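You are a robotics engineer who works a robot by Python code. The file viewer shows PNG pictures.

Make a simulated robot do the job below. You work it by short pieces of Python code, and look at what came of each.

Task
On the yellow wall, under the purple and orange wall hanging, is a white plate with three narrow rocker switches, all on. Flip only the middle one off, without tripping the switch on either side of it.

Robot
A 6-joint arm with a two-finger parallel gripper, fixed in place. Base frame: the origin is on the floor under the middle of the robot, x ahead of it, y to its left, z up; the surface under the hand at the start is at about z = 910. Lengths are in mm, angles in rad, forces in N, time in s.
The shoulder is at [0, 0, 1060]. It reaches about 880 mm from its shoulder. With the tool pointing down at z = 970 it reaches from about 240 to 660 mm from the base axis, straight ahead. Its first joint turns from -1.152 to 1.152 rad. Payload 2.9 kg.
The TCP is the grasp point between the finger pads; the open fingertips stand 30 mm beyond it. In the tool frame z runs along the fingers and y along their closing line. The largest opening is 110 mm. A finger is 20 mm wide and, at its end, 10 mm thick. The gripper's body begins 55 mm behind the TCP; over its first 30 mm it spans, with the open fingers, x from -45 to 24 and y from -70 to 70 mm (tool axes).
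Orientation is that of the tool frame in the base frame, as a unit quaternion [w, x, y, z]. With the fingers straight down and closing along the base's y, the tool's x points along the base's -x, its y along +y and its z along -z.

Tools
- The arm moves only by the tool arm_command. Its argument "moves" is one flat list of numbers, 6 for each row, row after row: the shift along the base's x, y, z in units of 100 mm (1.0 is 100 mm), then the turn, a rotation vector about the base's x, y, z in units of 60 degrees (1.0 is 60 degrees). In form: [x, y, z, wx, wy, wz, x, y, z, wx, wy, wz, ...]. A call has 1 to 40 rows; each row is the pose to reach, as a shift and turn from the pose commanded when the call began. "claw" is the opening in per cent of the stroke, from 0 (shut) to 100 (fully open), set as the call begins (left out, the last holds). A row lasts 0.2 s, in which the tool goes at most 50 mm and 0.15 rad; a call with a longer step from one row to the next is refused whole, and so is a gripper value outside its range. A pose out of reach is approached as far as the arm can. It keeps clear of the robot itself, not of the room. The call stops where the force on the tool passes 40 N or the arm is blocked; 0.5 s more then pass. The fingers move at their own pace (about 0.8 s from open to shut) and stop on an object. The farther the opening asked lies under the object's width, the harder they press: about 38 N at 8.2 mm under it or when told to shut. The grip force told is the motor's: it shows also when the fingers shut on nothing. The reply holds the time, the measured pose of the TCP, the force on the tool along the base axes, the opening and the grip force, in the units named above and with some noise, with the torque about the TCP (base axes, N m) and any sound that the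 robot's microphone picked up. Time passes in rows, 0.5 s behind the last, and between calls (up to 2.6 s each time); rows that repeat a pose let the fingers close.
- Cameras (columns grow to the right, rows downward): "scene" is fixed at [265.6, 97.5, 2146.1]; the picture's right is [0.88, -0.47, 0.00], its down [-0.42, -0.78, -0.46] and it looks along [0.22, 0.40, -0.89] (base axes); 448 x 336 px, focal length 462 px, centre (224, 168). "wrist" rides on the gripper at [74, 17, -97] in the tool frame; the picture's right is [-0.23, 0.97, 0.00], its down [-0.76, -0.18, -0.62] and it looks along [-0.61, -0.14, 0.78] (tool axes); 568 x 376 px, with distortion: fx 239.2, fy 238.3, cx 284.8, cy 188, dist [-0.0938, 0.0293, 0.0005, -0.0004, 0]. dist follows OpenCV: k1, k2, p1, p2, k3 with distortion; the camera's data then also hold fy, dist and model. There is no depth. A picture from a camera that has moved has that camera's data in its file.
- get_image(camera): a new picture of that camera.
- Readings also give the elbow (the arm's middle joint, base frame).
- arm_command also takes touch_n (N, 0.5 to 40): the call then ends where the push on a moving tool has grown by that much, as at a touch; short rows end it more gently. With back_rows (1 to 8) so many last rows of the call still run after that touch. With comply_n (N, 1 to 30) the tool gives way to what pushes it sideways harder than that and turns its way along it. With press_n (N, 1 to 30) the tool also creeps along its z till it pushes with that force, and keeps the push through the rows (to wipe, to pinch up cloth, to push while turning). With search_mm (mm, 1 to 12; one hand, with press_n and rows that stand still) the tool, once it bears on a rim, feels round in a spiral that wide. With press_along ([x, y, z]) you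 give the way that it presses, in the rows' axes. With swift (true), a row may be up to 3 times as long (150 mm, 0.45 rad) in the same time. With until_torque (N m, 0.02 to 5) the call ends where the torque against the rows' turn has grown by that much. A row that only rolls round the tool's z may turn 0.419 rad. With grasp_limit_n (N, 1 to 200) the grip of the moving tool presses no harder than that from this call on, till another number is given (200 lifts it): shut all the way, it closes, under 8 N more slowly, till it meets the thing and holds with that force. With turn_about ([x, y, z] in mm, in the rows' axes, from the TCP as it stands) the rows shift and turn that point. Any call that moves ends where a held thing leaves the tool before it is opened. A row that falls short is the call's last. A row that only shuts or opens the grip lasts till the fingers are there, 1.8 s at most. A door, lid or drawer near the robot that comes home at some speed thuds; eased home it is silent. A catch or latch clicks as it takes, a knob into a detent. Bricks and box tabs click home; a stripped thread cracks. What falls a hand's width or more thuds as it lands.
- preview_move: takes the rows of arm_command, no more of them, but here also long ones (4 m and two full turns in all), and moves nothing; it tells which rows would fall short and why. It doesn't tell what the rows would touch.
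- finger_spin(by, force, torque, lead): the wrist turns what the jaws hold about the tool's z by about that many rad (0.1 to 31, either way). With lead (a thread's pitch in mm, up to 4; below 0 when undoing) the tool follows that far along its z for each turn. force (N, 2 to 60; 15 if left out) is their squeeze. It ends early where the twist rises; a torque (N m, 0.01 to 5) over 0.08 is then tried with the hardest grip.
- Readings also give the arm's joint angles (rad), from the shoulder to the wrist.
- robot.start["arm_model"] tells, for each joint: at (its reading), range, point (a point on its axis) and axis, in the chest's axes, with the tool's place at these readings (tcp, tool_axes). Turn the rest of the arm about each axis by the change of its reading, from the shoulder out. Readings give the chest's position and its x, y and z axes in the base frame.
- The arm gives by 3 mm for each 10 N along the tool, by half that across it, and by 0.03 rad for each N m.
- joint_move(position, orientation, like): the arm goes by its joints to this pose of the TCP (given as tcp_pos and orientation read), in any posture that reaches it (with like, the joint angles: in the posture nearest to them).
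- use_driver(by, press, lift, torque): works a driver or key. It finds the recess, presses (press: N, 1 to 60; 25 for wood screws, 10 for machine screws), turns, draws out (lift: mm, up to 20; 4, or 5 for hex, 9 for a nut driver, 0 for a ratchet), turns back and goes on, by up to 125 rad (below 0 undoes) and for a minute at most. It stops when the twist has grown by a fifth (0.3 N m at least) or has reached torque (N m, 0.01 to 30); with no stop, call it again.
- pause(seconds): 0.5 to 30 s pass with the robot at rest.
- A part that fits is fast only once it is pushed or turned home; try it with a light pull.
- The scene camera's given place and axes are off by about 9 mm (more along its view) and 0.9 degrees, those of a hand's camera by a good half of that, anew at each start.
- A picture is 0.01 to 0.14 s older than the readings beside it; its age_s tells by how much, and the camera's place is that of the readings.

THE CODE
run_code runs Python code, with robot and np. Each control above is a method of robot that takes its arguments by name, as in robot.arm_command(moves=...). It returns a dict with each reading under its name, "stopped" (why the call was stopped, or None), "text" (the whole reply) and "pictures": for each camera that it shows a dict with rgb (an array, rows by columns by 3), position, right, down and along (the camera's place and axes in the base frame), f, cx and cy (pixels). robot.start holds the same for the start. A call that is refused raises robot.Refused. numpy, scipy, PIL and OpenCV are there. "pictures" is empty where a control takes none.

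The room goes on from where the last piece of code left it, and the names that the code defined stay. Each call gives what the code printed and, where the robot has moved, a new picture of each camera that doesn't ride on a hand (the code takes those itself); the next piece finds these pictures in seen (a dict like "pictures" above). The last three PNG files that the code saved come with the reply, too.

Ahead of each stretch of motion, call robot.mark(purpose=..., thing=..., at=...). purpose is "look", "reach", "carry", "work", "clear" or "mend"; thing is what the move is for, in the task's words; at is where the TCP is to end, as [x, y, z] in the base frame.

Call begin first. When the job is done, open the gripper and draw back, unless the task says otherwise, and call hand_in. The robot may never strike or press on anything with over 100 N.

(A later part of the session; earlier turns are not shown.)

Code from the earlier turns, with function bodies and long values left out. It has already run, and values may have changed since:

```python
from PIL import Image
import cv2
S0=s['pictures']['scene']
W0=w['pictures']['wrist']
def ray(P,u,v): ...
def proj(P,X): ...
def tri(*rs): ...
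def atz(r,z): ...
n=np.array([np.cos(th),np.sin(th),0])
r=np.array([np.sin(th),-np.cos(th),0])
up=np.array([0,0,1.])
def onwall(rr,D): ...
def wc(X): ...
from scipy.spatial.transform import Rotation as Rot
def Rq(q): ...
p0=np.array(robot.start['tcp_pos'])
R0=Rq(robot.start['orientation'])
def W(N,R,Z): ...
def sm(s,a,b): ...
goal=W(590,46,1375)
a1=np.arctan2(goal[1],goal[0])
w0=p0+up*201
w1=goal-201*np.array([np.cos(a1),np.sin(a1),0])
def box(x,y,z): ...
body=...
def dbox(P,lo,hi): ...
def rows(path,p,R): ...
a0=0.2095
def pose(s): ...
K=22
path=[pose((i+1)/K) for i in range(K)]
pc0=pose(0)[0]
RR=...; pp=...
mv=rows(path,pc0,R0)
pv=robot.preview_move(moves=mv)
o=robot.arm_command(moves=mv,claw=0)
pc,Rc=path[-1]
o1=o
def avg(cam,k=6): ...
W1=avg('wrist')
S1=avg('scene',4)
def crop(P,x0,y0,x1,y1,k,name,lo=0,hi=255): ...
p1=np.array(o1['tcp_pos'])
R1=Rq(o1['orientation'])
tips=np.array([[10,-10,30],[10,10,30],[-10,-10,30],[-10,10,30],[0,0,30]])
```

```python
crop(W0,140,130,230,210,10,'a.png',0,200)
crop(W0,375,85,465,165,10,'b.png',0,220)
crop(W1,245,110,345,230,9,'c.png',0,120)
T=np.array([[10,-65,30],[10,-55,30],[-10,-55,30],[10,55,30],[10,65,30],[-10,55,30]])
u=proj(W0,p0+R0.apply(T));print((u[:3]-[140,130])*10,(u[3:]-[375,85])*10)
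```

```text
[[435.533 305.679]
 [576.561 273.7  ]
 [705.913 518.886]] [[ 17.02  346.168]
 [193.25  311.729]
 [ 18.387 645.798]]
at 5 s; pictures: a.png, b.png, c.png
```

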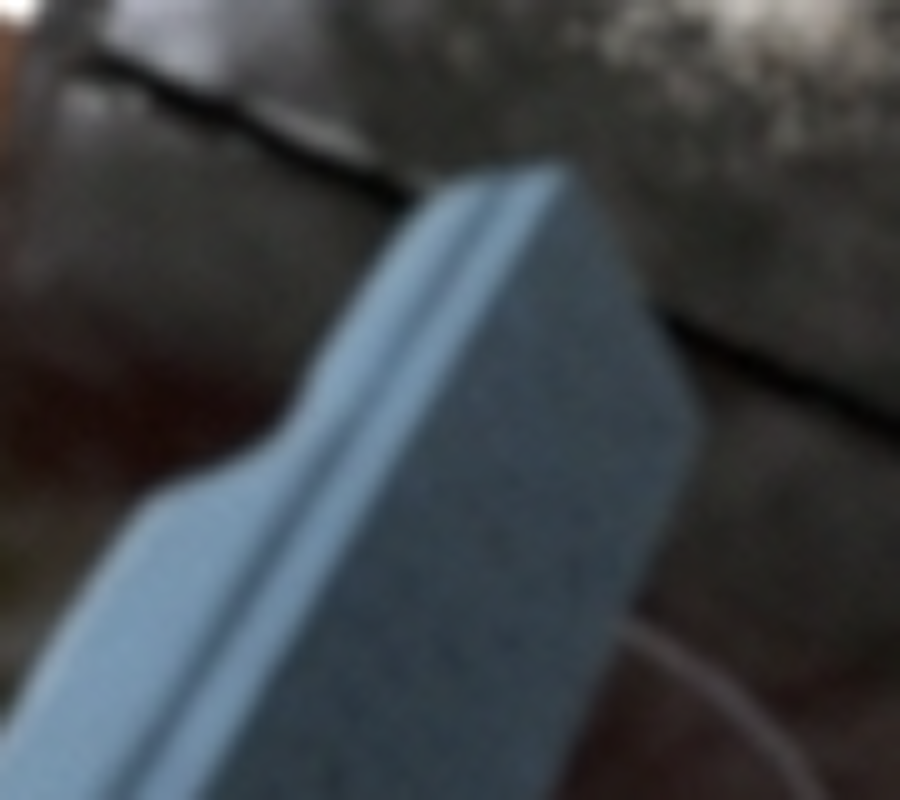

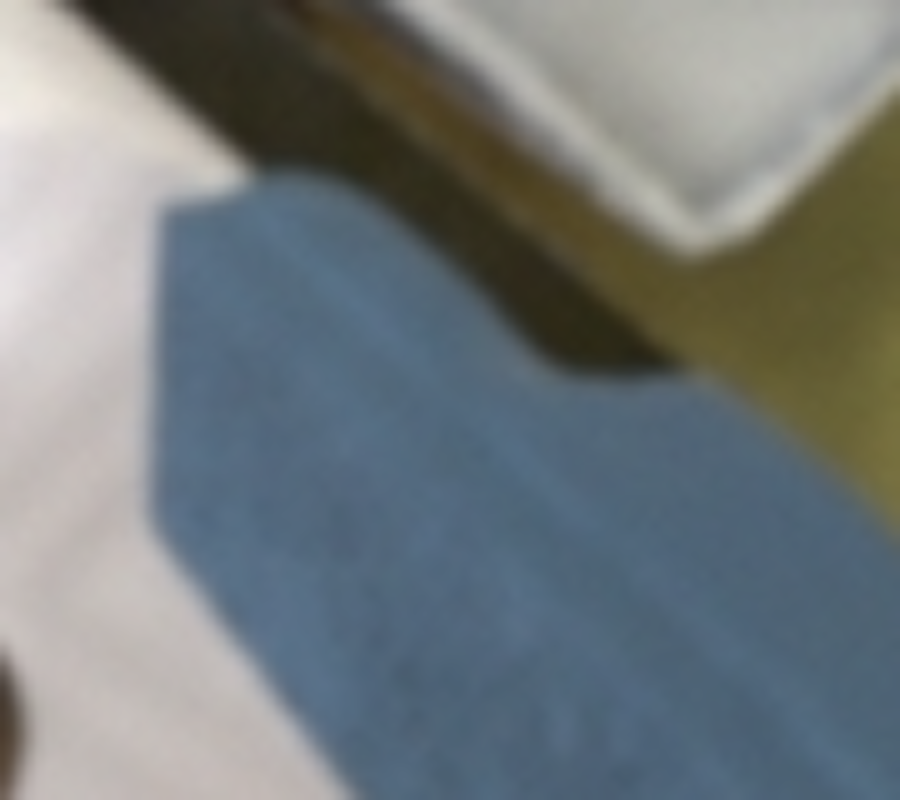

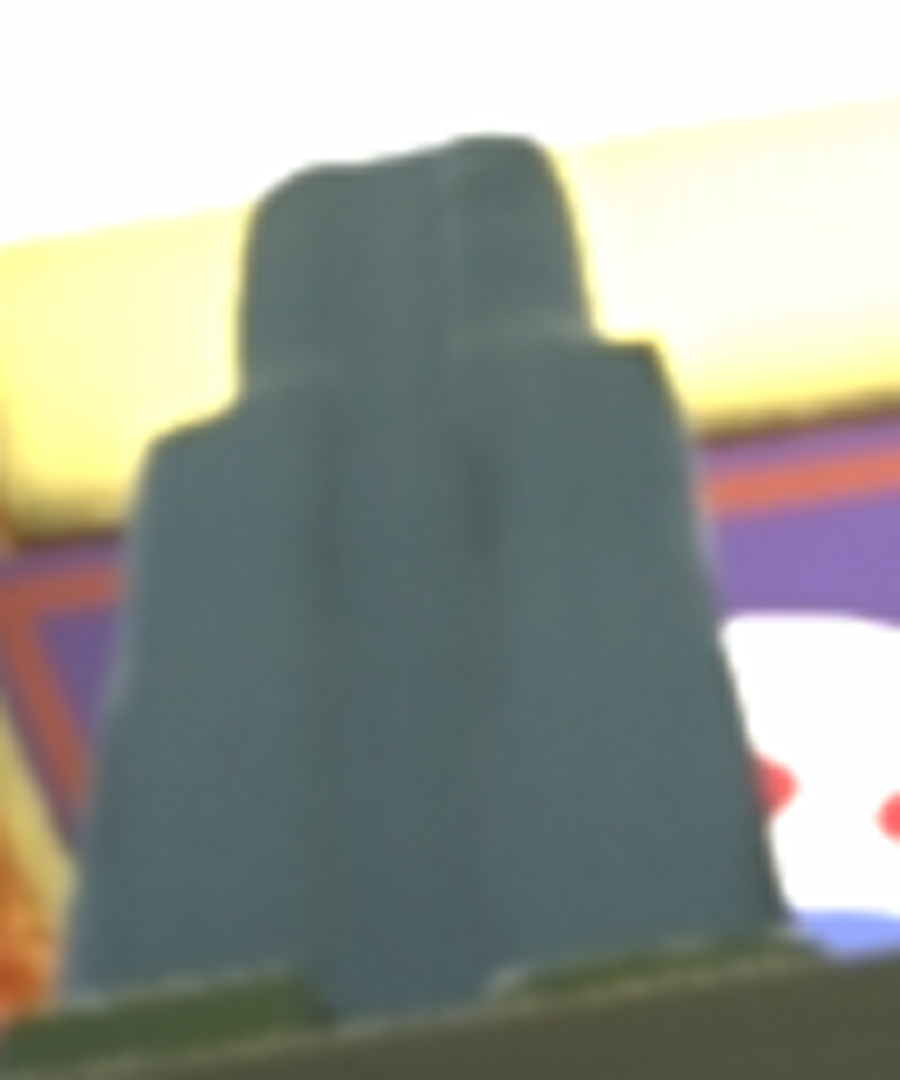

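```python
from scipy.optimize import least_squares
def adj(P,d,R=None):
    Q=dict(P); t,w=d[:3],d[3:]
    if R is not None: t,w=R.apply(t),R.apply(w)
    M=Rot.from_rotvec(w); Q['position']=P['position']+t
    for k in ('right','down','along'): Q[k]=M.apply(P[k])
    return Q
def px(l,x0,y0,k): return np.array(l,float)/k+[x0,y0]
# corners: TL,TR,BR,BL as seen facing the wall
s_pl=px([(150,172),(985,372),(900,672),(155,485)],205,90,10)
s_rk=px([(240,280),(395,317),(378,515),(234,478),(472,338),(626,376),(595,570),(447,530),(707,394),(864,433),(820,622),(674,585)],205,90,10)
w_pl=px([(1167,681),(322,833),(70,192)],180,0,6)
w_rk=px([(1048,568),(870,600),(808,192),(1020,143),(776,622),(615,652),(510,267),(707,217),(520,668),(368,700),(224,346),(408,290)],180,0,6)
f_open=np.vstack([px([(567,160),(705,420)],140,130,10),px([(163,207),(148,520)],375,85,10)])
T_open=np.array([[10,-55,30],[-10,-55,30],[10,55,30],[-10,55,30]])
f_cl=px([(392,157)],245,110,9)
s_tip=px([(285,875)],210,95,10)
pairs1=[((580/3,262/3),(837/2,291/2)),((938/3,347/3),(479/2,343/2)),((646/3,253/3),(760/2,337/2)),((615/3,205/3),(786/2,380/2)),((721/3,218/3),(693/2,401/2))]
pairs0=[((772/3,630/3),(1045/2,270/2)),((686/3,955/3),(806/2,67/2)),((787/3,775/3),(890/2,220/2))]
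def model(g):
    N,Rr,Z,yaw,pw,ph,pitch,rw,rh,ht,hb=g
    nn=Rot.from_euler('z',yaw).apply(n); rr=Rot.from_euler('z',yaw).apply(r); C=W(N,Rr,Z)
    sg=[(-1,1),(1,1),(1,-1),(-1,-1)]
    PL=np.array([C+rr*a*pw/2+up*b*ph/2 for a,b in sg])
    RK=np.array([C+rr*(i*pitch+a*rw/2)+up*b*rh/2-nn*(ht if b>0 else hb) for i in(-1,0,1) for a,b in sg])
    return PL,RK
def res(x):
    ds,dw,g=x[:6],x[6:12],x[12:23]; pts=x[23:].reshape(-1,3)
    S=adj(S0,ds);A=adj(W0,dw,R0);B=adj(W1,dw,R1);PL,RK=model(g)
    e=[ds/([9]*3+[.016]*3),dw/([5]*3+[.01]*3),(proj(S,PL)-s_pl)/.4,(proj(S,RK)-s_rk)/.5,(proj(B,PL[:3])-w_pl)/.5,(proj(B,RK)-w_rk)/.7,
       (proj(A,p0+R0.apply(T_open))-f_open)/1.2,(proj(B,p1+R1.apply([10,0,30]))-f_cl)/1.2,(proj(S,p1+R1.apply([-10,0,30]))-s_tip)/.8]
    for i,(a,b) in enumerate(pairs1+pairs0):
        e+=[(proj(S,pts[i])-a)/.7,(proj(B if i<5 else A,pts[i])-b)/1.5]
    return np.concatenate([np.ravel(v) for v in e])
x0=np.r_[np.zeros(12),[720,56,1392,0,155,113,45,30,66,3,3],np.ravel([tri(ray(S0,*a),ray(W1,*b))[0] for a,b in pairs1]+[tri(ray(S0,*a),ray(W0,*b))[0] for a,b in pairs0])]
f=least_squares(res,x0,x_scale='jac');sd=np.sqrt(np.diag(np.linalg.inv(f.jac.T@f.jac)))
print(f.cost,len(f.fun));print(f.x[:6],f.x[6:12]);print(f.x[12:23]);print(sd[12:23]);print(f.fun.round(1))
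print([wc(p).round() for p in f.x[23:].reshape(-1,3)])
```

```text
18.347107633831207 118
[  9.377   3.123 -10.372   0.007  -0.001  -0.003] [-8.74  -5.759  4.311  0.004 -0.003 -0.   ]
[ 745.21    57.    1366.113   -0.004  159.076  113.058   45.479   29.837
   63.027    2.83     8.298]
[1.878 0.85  0.896 0.008 1.359 1.051 0.411 0.397 0.604 0.583 0.652]
[ 1.   0.3 -1.2  0.5 -0.1 -0.2 -1.7 -1.2  0.9  0.4 -0.3 -0.   0.2 -0.2
 -0.2 -0.2  0.4 -0.1  0.3  0.1  0.7  0.4 -0.2  0.3 -0.5 -0.5 -0.  -0.1
  0.3 -0.1  0.  -0.3 -0.2 -0.6  0.7  0.3 -0.1  0.  -0.6 -0.2 -0.9  0.
 -0.8  0.2 -0.5  0.7 -0.4 -0.3 -0.4  0.4  0.3  0.1 -0.   0.3  0.9 -0.1
  1.  -0.1  0.6 -0.8 -1.3 -0.2 -0.9 -0.  -0.7  0.1  0.9  0.1 -0.4  0.2
  0.6 -1.  -0.2  0.6  1.5 -0.1  1.4  0.6 -0.5 -0.9 -0.1  0.6 -1.5 -0.3
  0.5  1.7  0.1 -0.   0.2  0.  -0.4 -0.3 -0.7  0.1  0.3  0.   0.4  0.
  0.3 -0.   0.5  0.1  0.2  0.   0.3  0.  -0.  -0.  -0.   0.  -0.4  0.1
 -0.1  0.4  0.4  0.   0.3 -0.5]
[array([ 743.,  -71., 1468.]), array([ 742.,  146., 1468.]), array([ 742.,  -29., 1493.]), array([ 742.,  -46., 1530.]), array([ 742.,   15., 1539.]), array([745.,  77., 988.]), array([471.,  75., 887.]), array([648., 122., 896.])]
at 5 s; pictures: none, as the robot has not moved
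```

```python
tz=Rc.apply([0,0,1]); contact=W(736.8,57,1344.5)-30*tz; pre=contact-12*tz
robot.mark(purpose='reach',thing='middle rocker switch',at=[float(v) for v in pre])
K=8; d=pre-p1
mv=[float(v) for i in range(K) for v in np.r_[d[:2]*sm((i+1)/K,0,1)/100,d[2]*sm((i+1)/K,0,.85)/100,0,0,0]]
o2=robot.arm_command(moves=mv);print(o2['text'])
p2=np.array(o2['tcp_pos']);R2=Rq(o2['orientation']);print(wc(pre),wc(p2))
W2=avg('wrist');S2=avg('scene',3)
PL,RK=model(f.x[12:23]);B=adj(W2,f.x[6:12],R2)
im=cv2.resize(W2['rgb'][0:220,100:470].astype(np.uint8),None,fx=4,fy=4,interpolation=cv2.INTER_CUBIC)
for u in (proj(B,np.vstack([PL,RK]))-[100,0])*4: cv2.circle(im,tuple(int(v) for v in u),3,(255,0,0),-1)
for u in (proj(B,p2+12*tz+R2.apply(tips))-[100,0])*4: cv2.circle(im,tuple(int(v) for v in u),3,(0,255,0),-1)
Image.fromarray(im).save('wz.png');crop(S2,210,95,310,195,10,'sz.png',0,255)
```

```text
clock: 7.0
tcp_pos: [524.4, 459.3, 1344.5]
orientation: [0.662, -0.248, 0.662, 0.248]
contact_force: [-0.8, -0.2, -0.3]
moment: [-0.01, 0.01, -0.03]
grip_width: 0.0
grip_force: 29.4
joint angles: [-0.723, 0.445, 0.0, 1.326, 0.007, -0.199, 0.0]
elbow: [137.0, 120.9, 1375.2]
joints allow a turn about the tool's z of: [2.967, -2.967]
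chest position: [-0.2, -0.2, 1060.3]
chest axes: [[1.0, 0.0, 0.0], [0.0, 1.0, 0.0], [0.0, 0.0, 1.0]]
[ 694.927   53.735 1344.5  ] [ 695.107   52.708 1344.5  ]
at 7 s; pictures: scene, wz.png, sz.png
```

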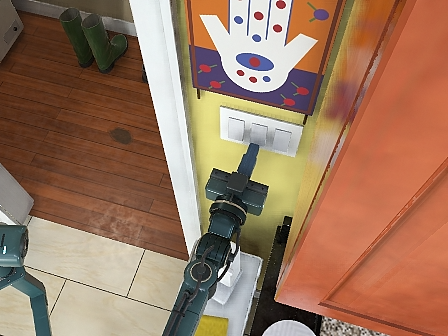

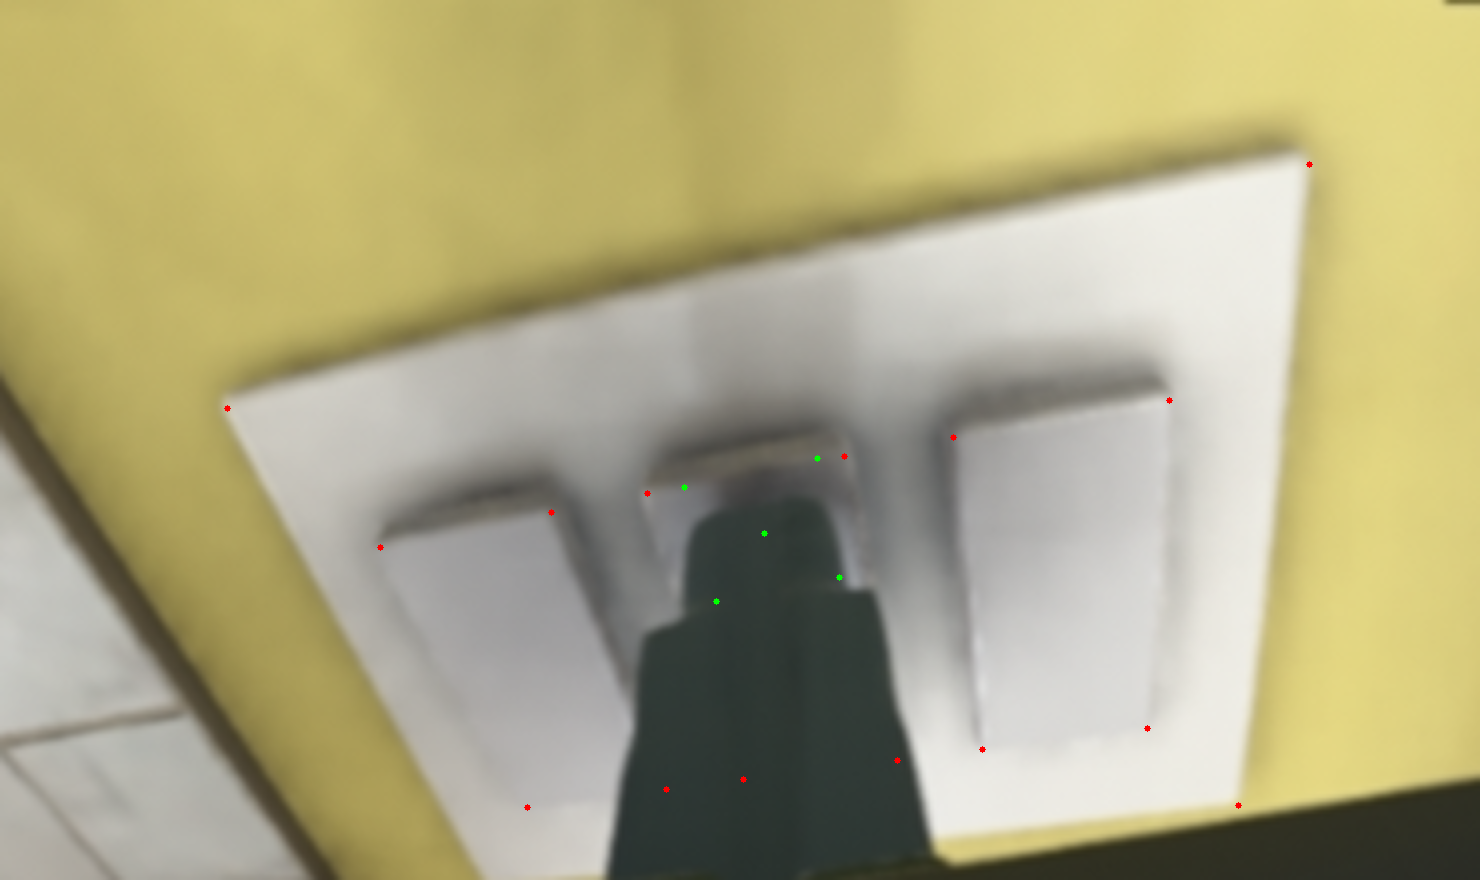

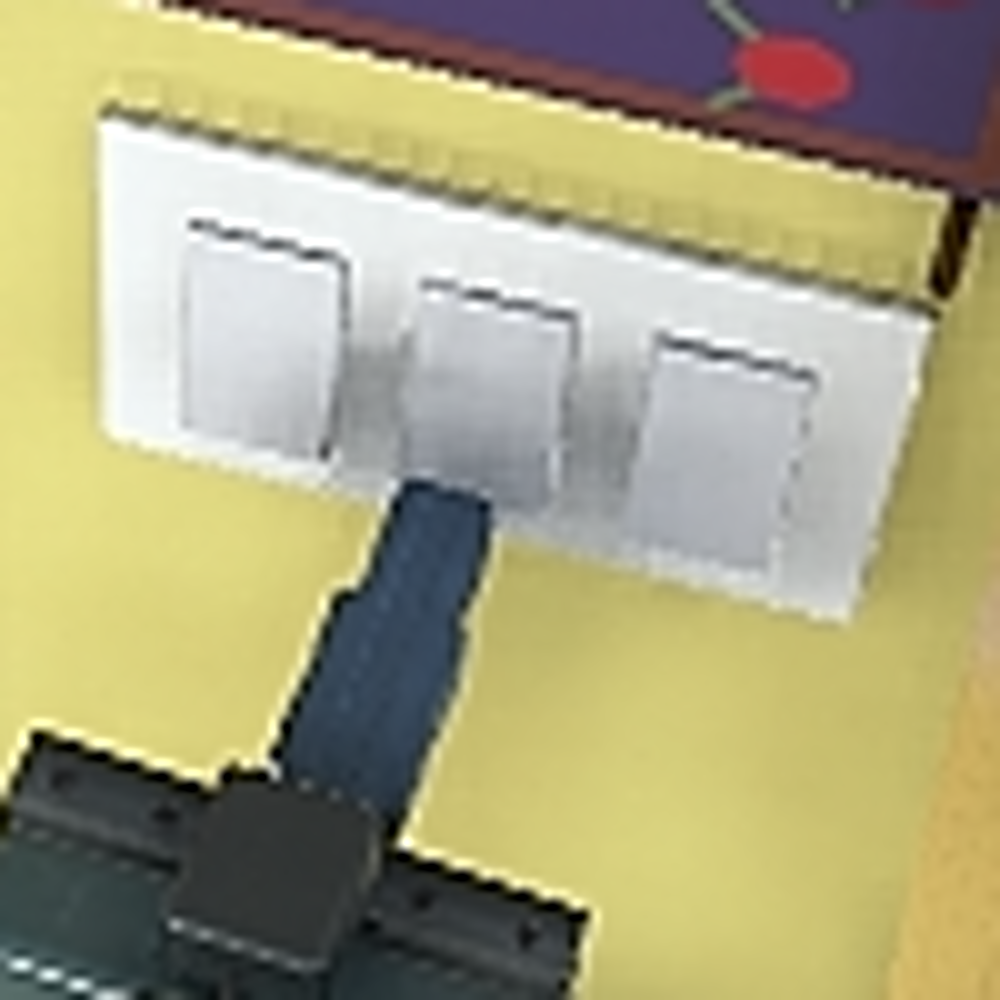

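```python
robot.mark(purpose='work',thing='middle rocker switch',at=[float(v) for v in contact+4*tz])
ds=[2.5,5,7.5,9.5,11,12.5,14,15.5,17,18.5,20,21.5, 15.5,6.5]
mv=[float(v) for s in ds for v in np.r_[tz*s/100,0,0,0]]
o3=robot.arm_command(moves=mv,touch_n=7,back_rows=2);print(o3['text'],o3['stopped'])
p3=np.array(o3['tcp_pos']);R3=Rq(o3['orientation']);print(wc(p3))
W3=avg('wrist',4);S3=avg('scene',3)
crop(W3,100,0,470,220,4,'wz.png');crop(S3,210,95,310,195,10,'sz.png',0,255)
```

```text
clock: 10.2
tcp_pos: [523.9, 458.5, 1343.6]
orientation: [0.662, -0.247, 0.663, 0.247]
contact_force: [0.1, -0.4, 0.8]
moment: [0.0, -0.01, 0.02]
grip_width: 0.0
grip_force: 28.9
joint angles: [-0.723, 0.442, 0.0, 1.337, 0.007, -0.204, 0.0]
elbow: [138.4, 122.8, 1380.2]
joints allow a turn about the tool's z of: [2.967, -2.967]
a touch in row 10; it went on from row 13
chest position: [-0.2, -0.2, 1060.3]
chest axes: [[1.0, 0.0, 0.0], [0.0, 1.0, 0.0], [0.0, 0.0, 1.0]]
heard: click None
[ 694.186   52.911 1343.6  ]
at 10 s; pictures: scene, wz.png, sz.png
```

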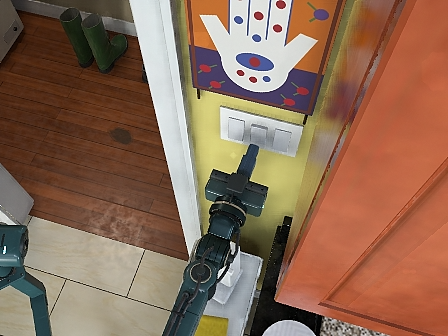

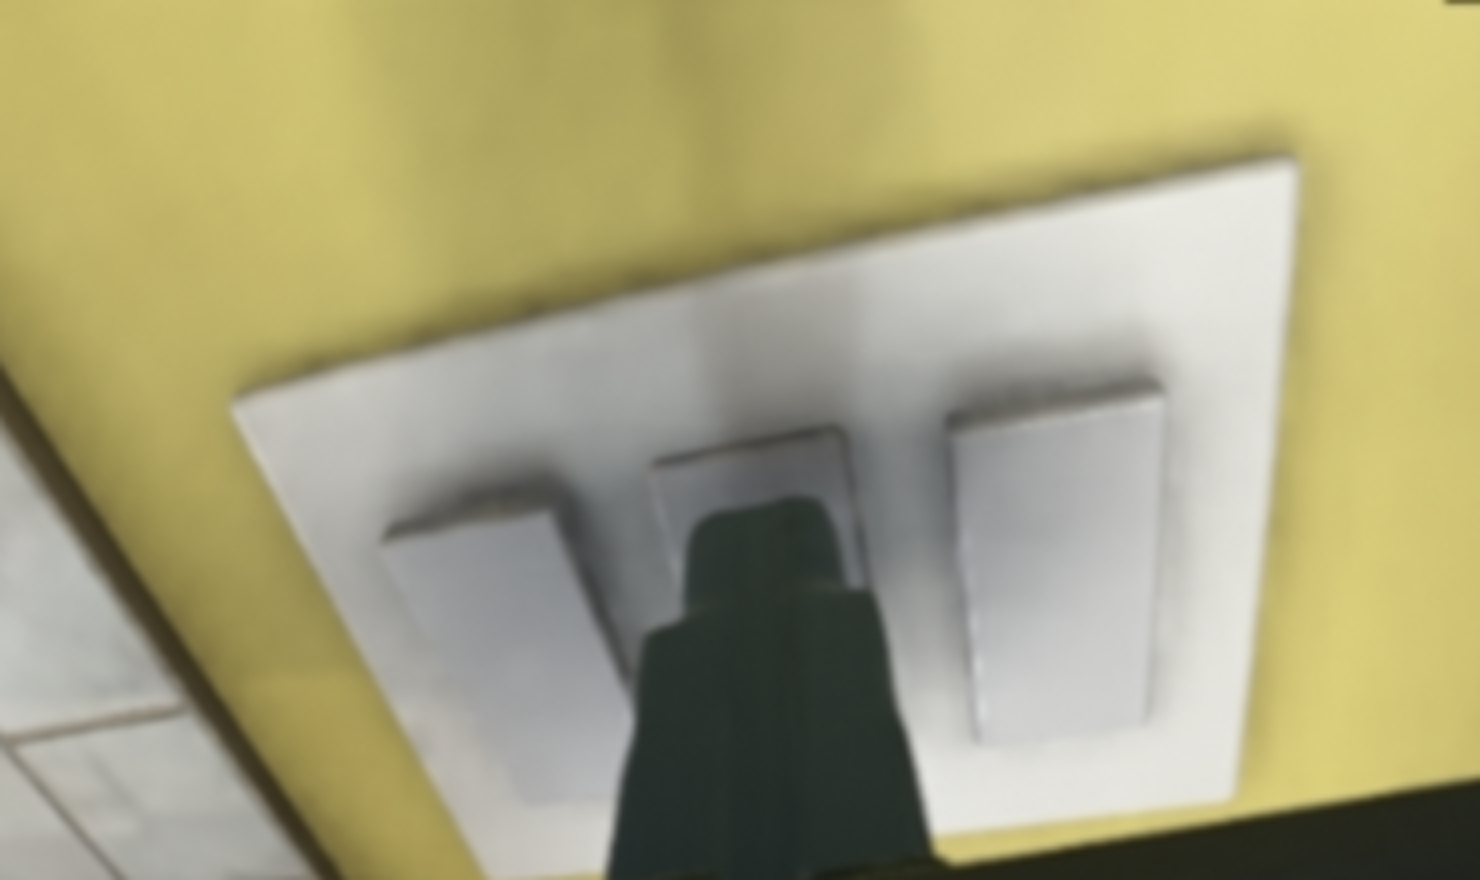

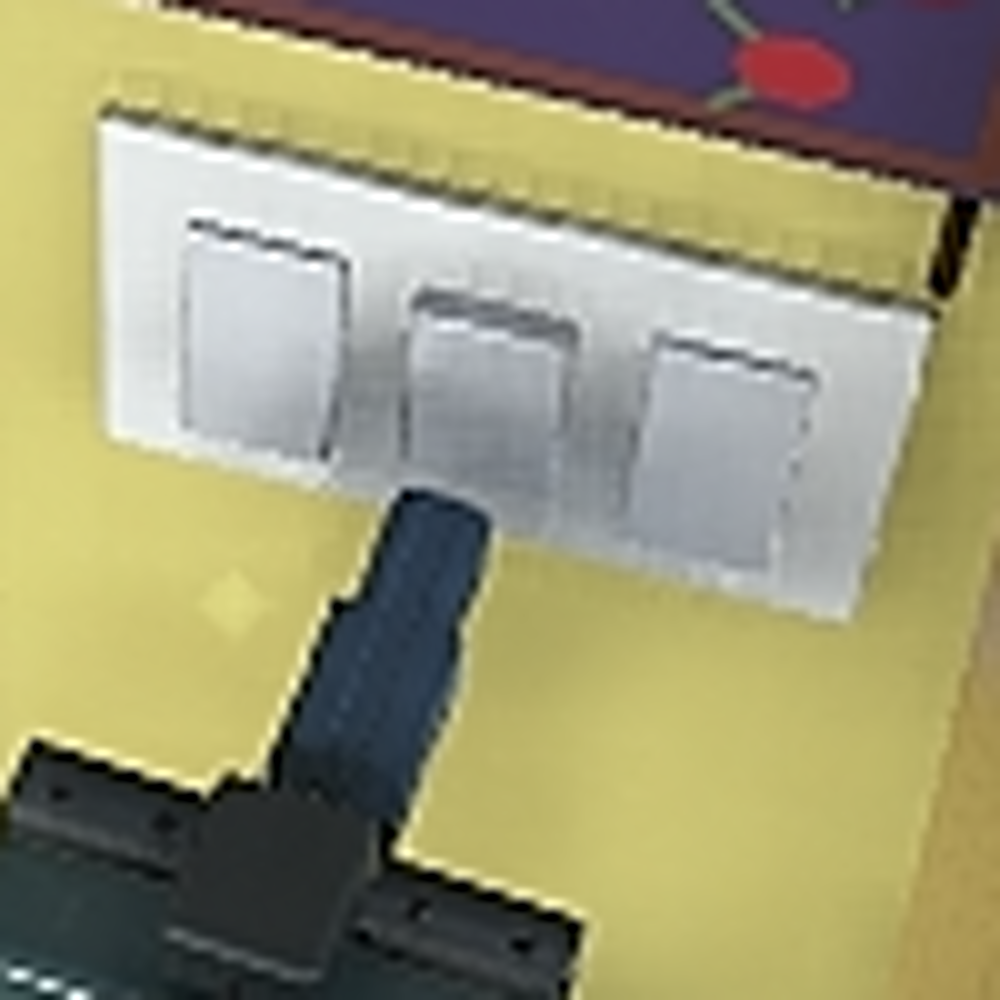

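```python
d=-115*tz+up*15
robot.mark(purpose='clear',thing='middle rocker switch',at=[float(v) for v in p3+d])
K=6
mv=[float(v) for i in range(K) for v in np.r_[d*sm((i+1)/K,0,1)/100,0,0,0]]
o4=robot.arm_command(moves=mv,claw=100);print(o4['text'],o4['stopped'])
W4=avg('wrist',3);S4=avg('scene',3)
crop(W4,160,0,410,190,5,'wz.png');crop(S4,205,90,315,170,10,'sz.png')
```

```text
clock: 11.7
tcp_pos: [434.4, 384.0, 1358.9]
orientation: [0.662, -0.25, 0.662, 0.248]
contact_force: [0.5, 0.5, -0.7]
moment: [0.02, 0.01, 0.02]
grip_width: 109.7
grip_force: 0.0
joint angles: [-0.728, 0.115, 0.0, 1.751, 0.012, -0.293, 0.002]
elbow: [53.1, 46.7, 1420.6]
joints allow a turn about the tool's z of: [2.967, -2.967]
chest position: [-0.2, -0.2, 1060.3]
chest axes: [[1.0, 0.0, 0.0], [0.0, 1.0, 0.0], [0.0, 0.0, 1.0]] None
at 12 s; pictures: scene, wz.png, sz.png
```

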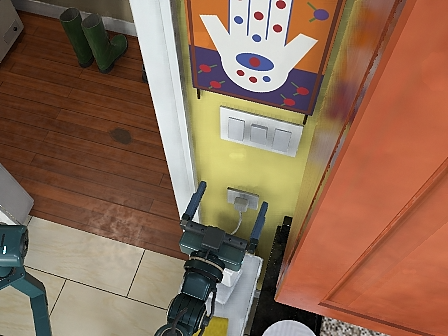

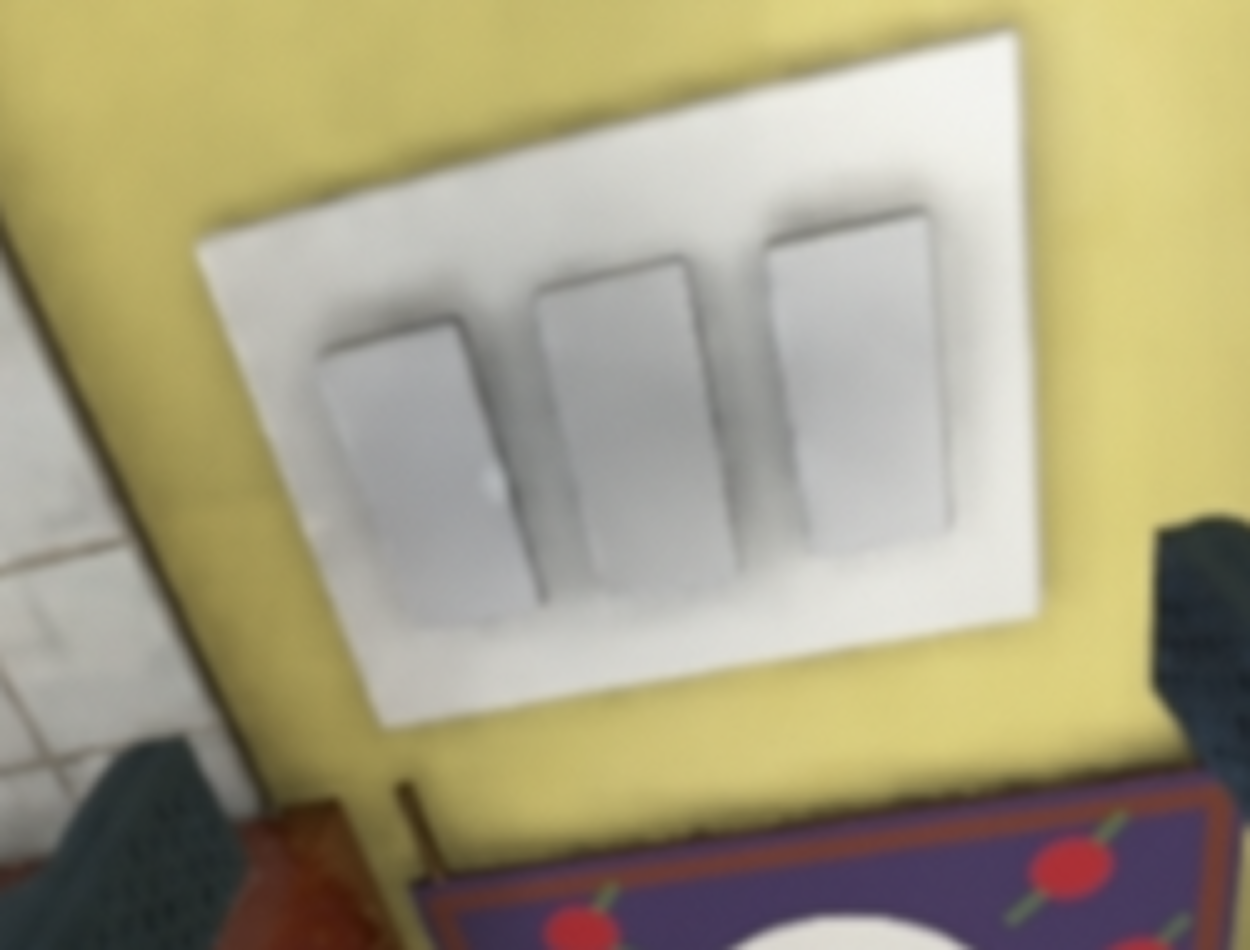

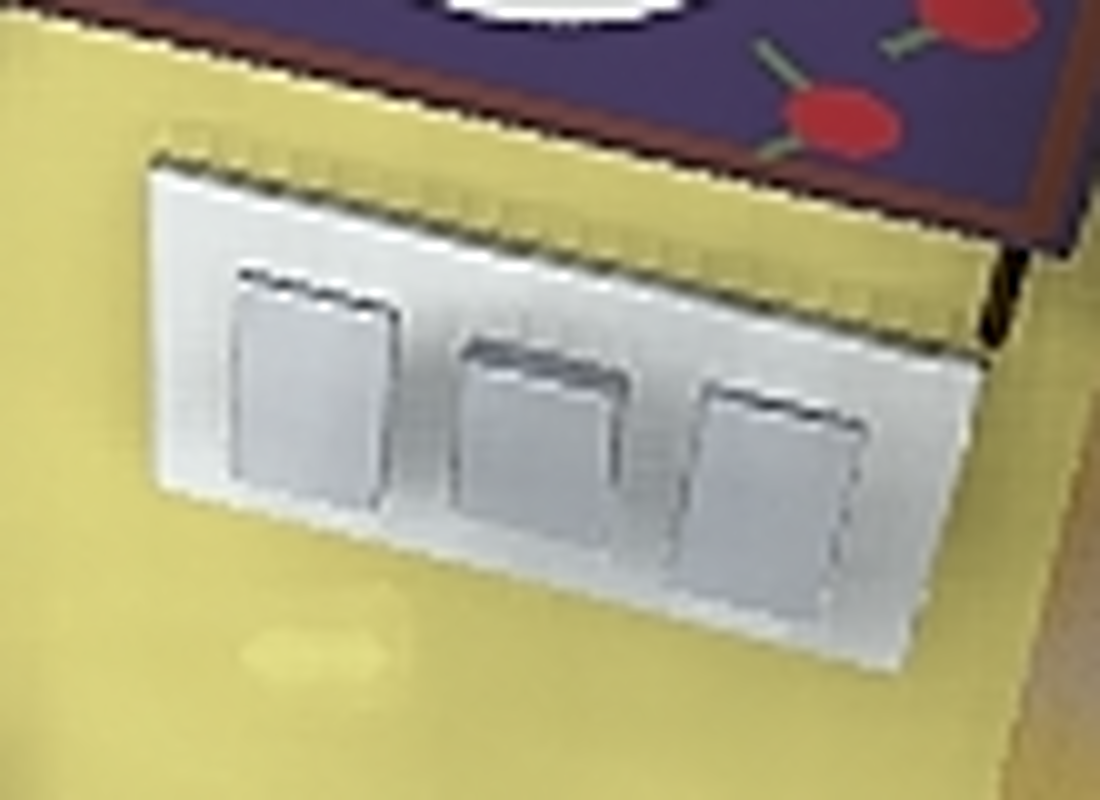

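Request:
hand_in()

```text
Handed in.
```

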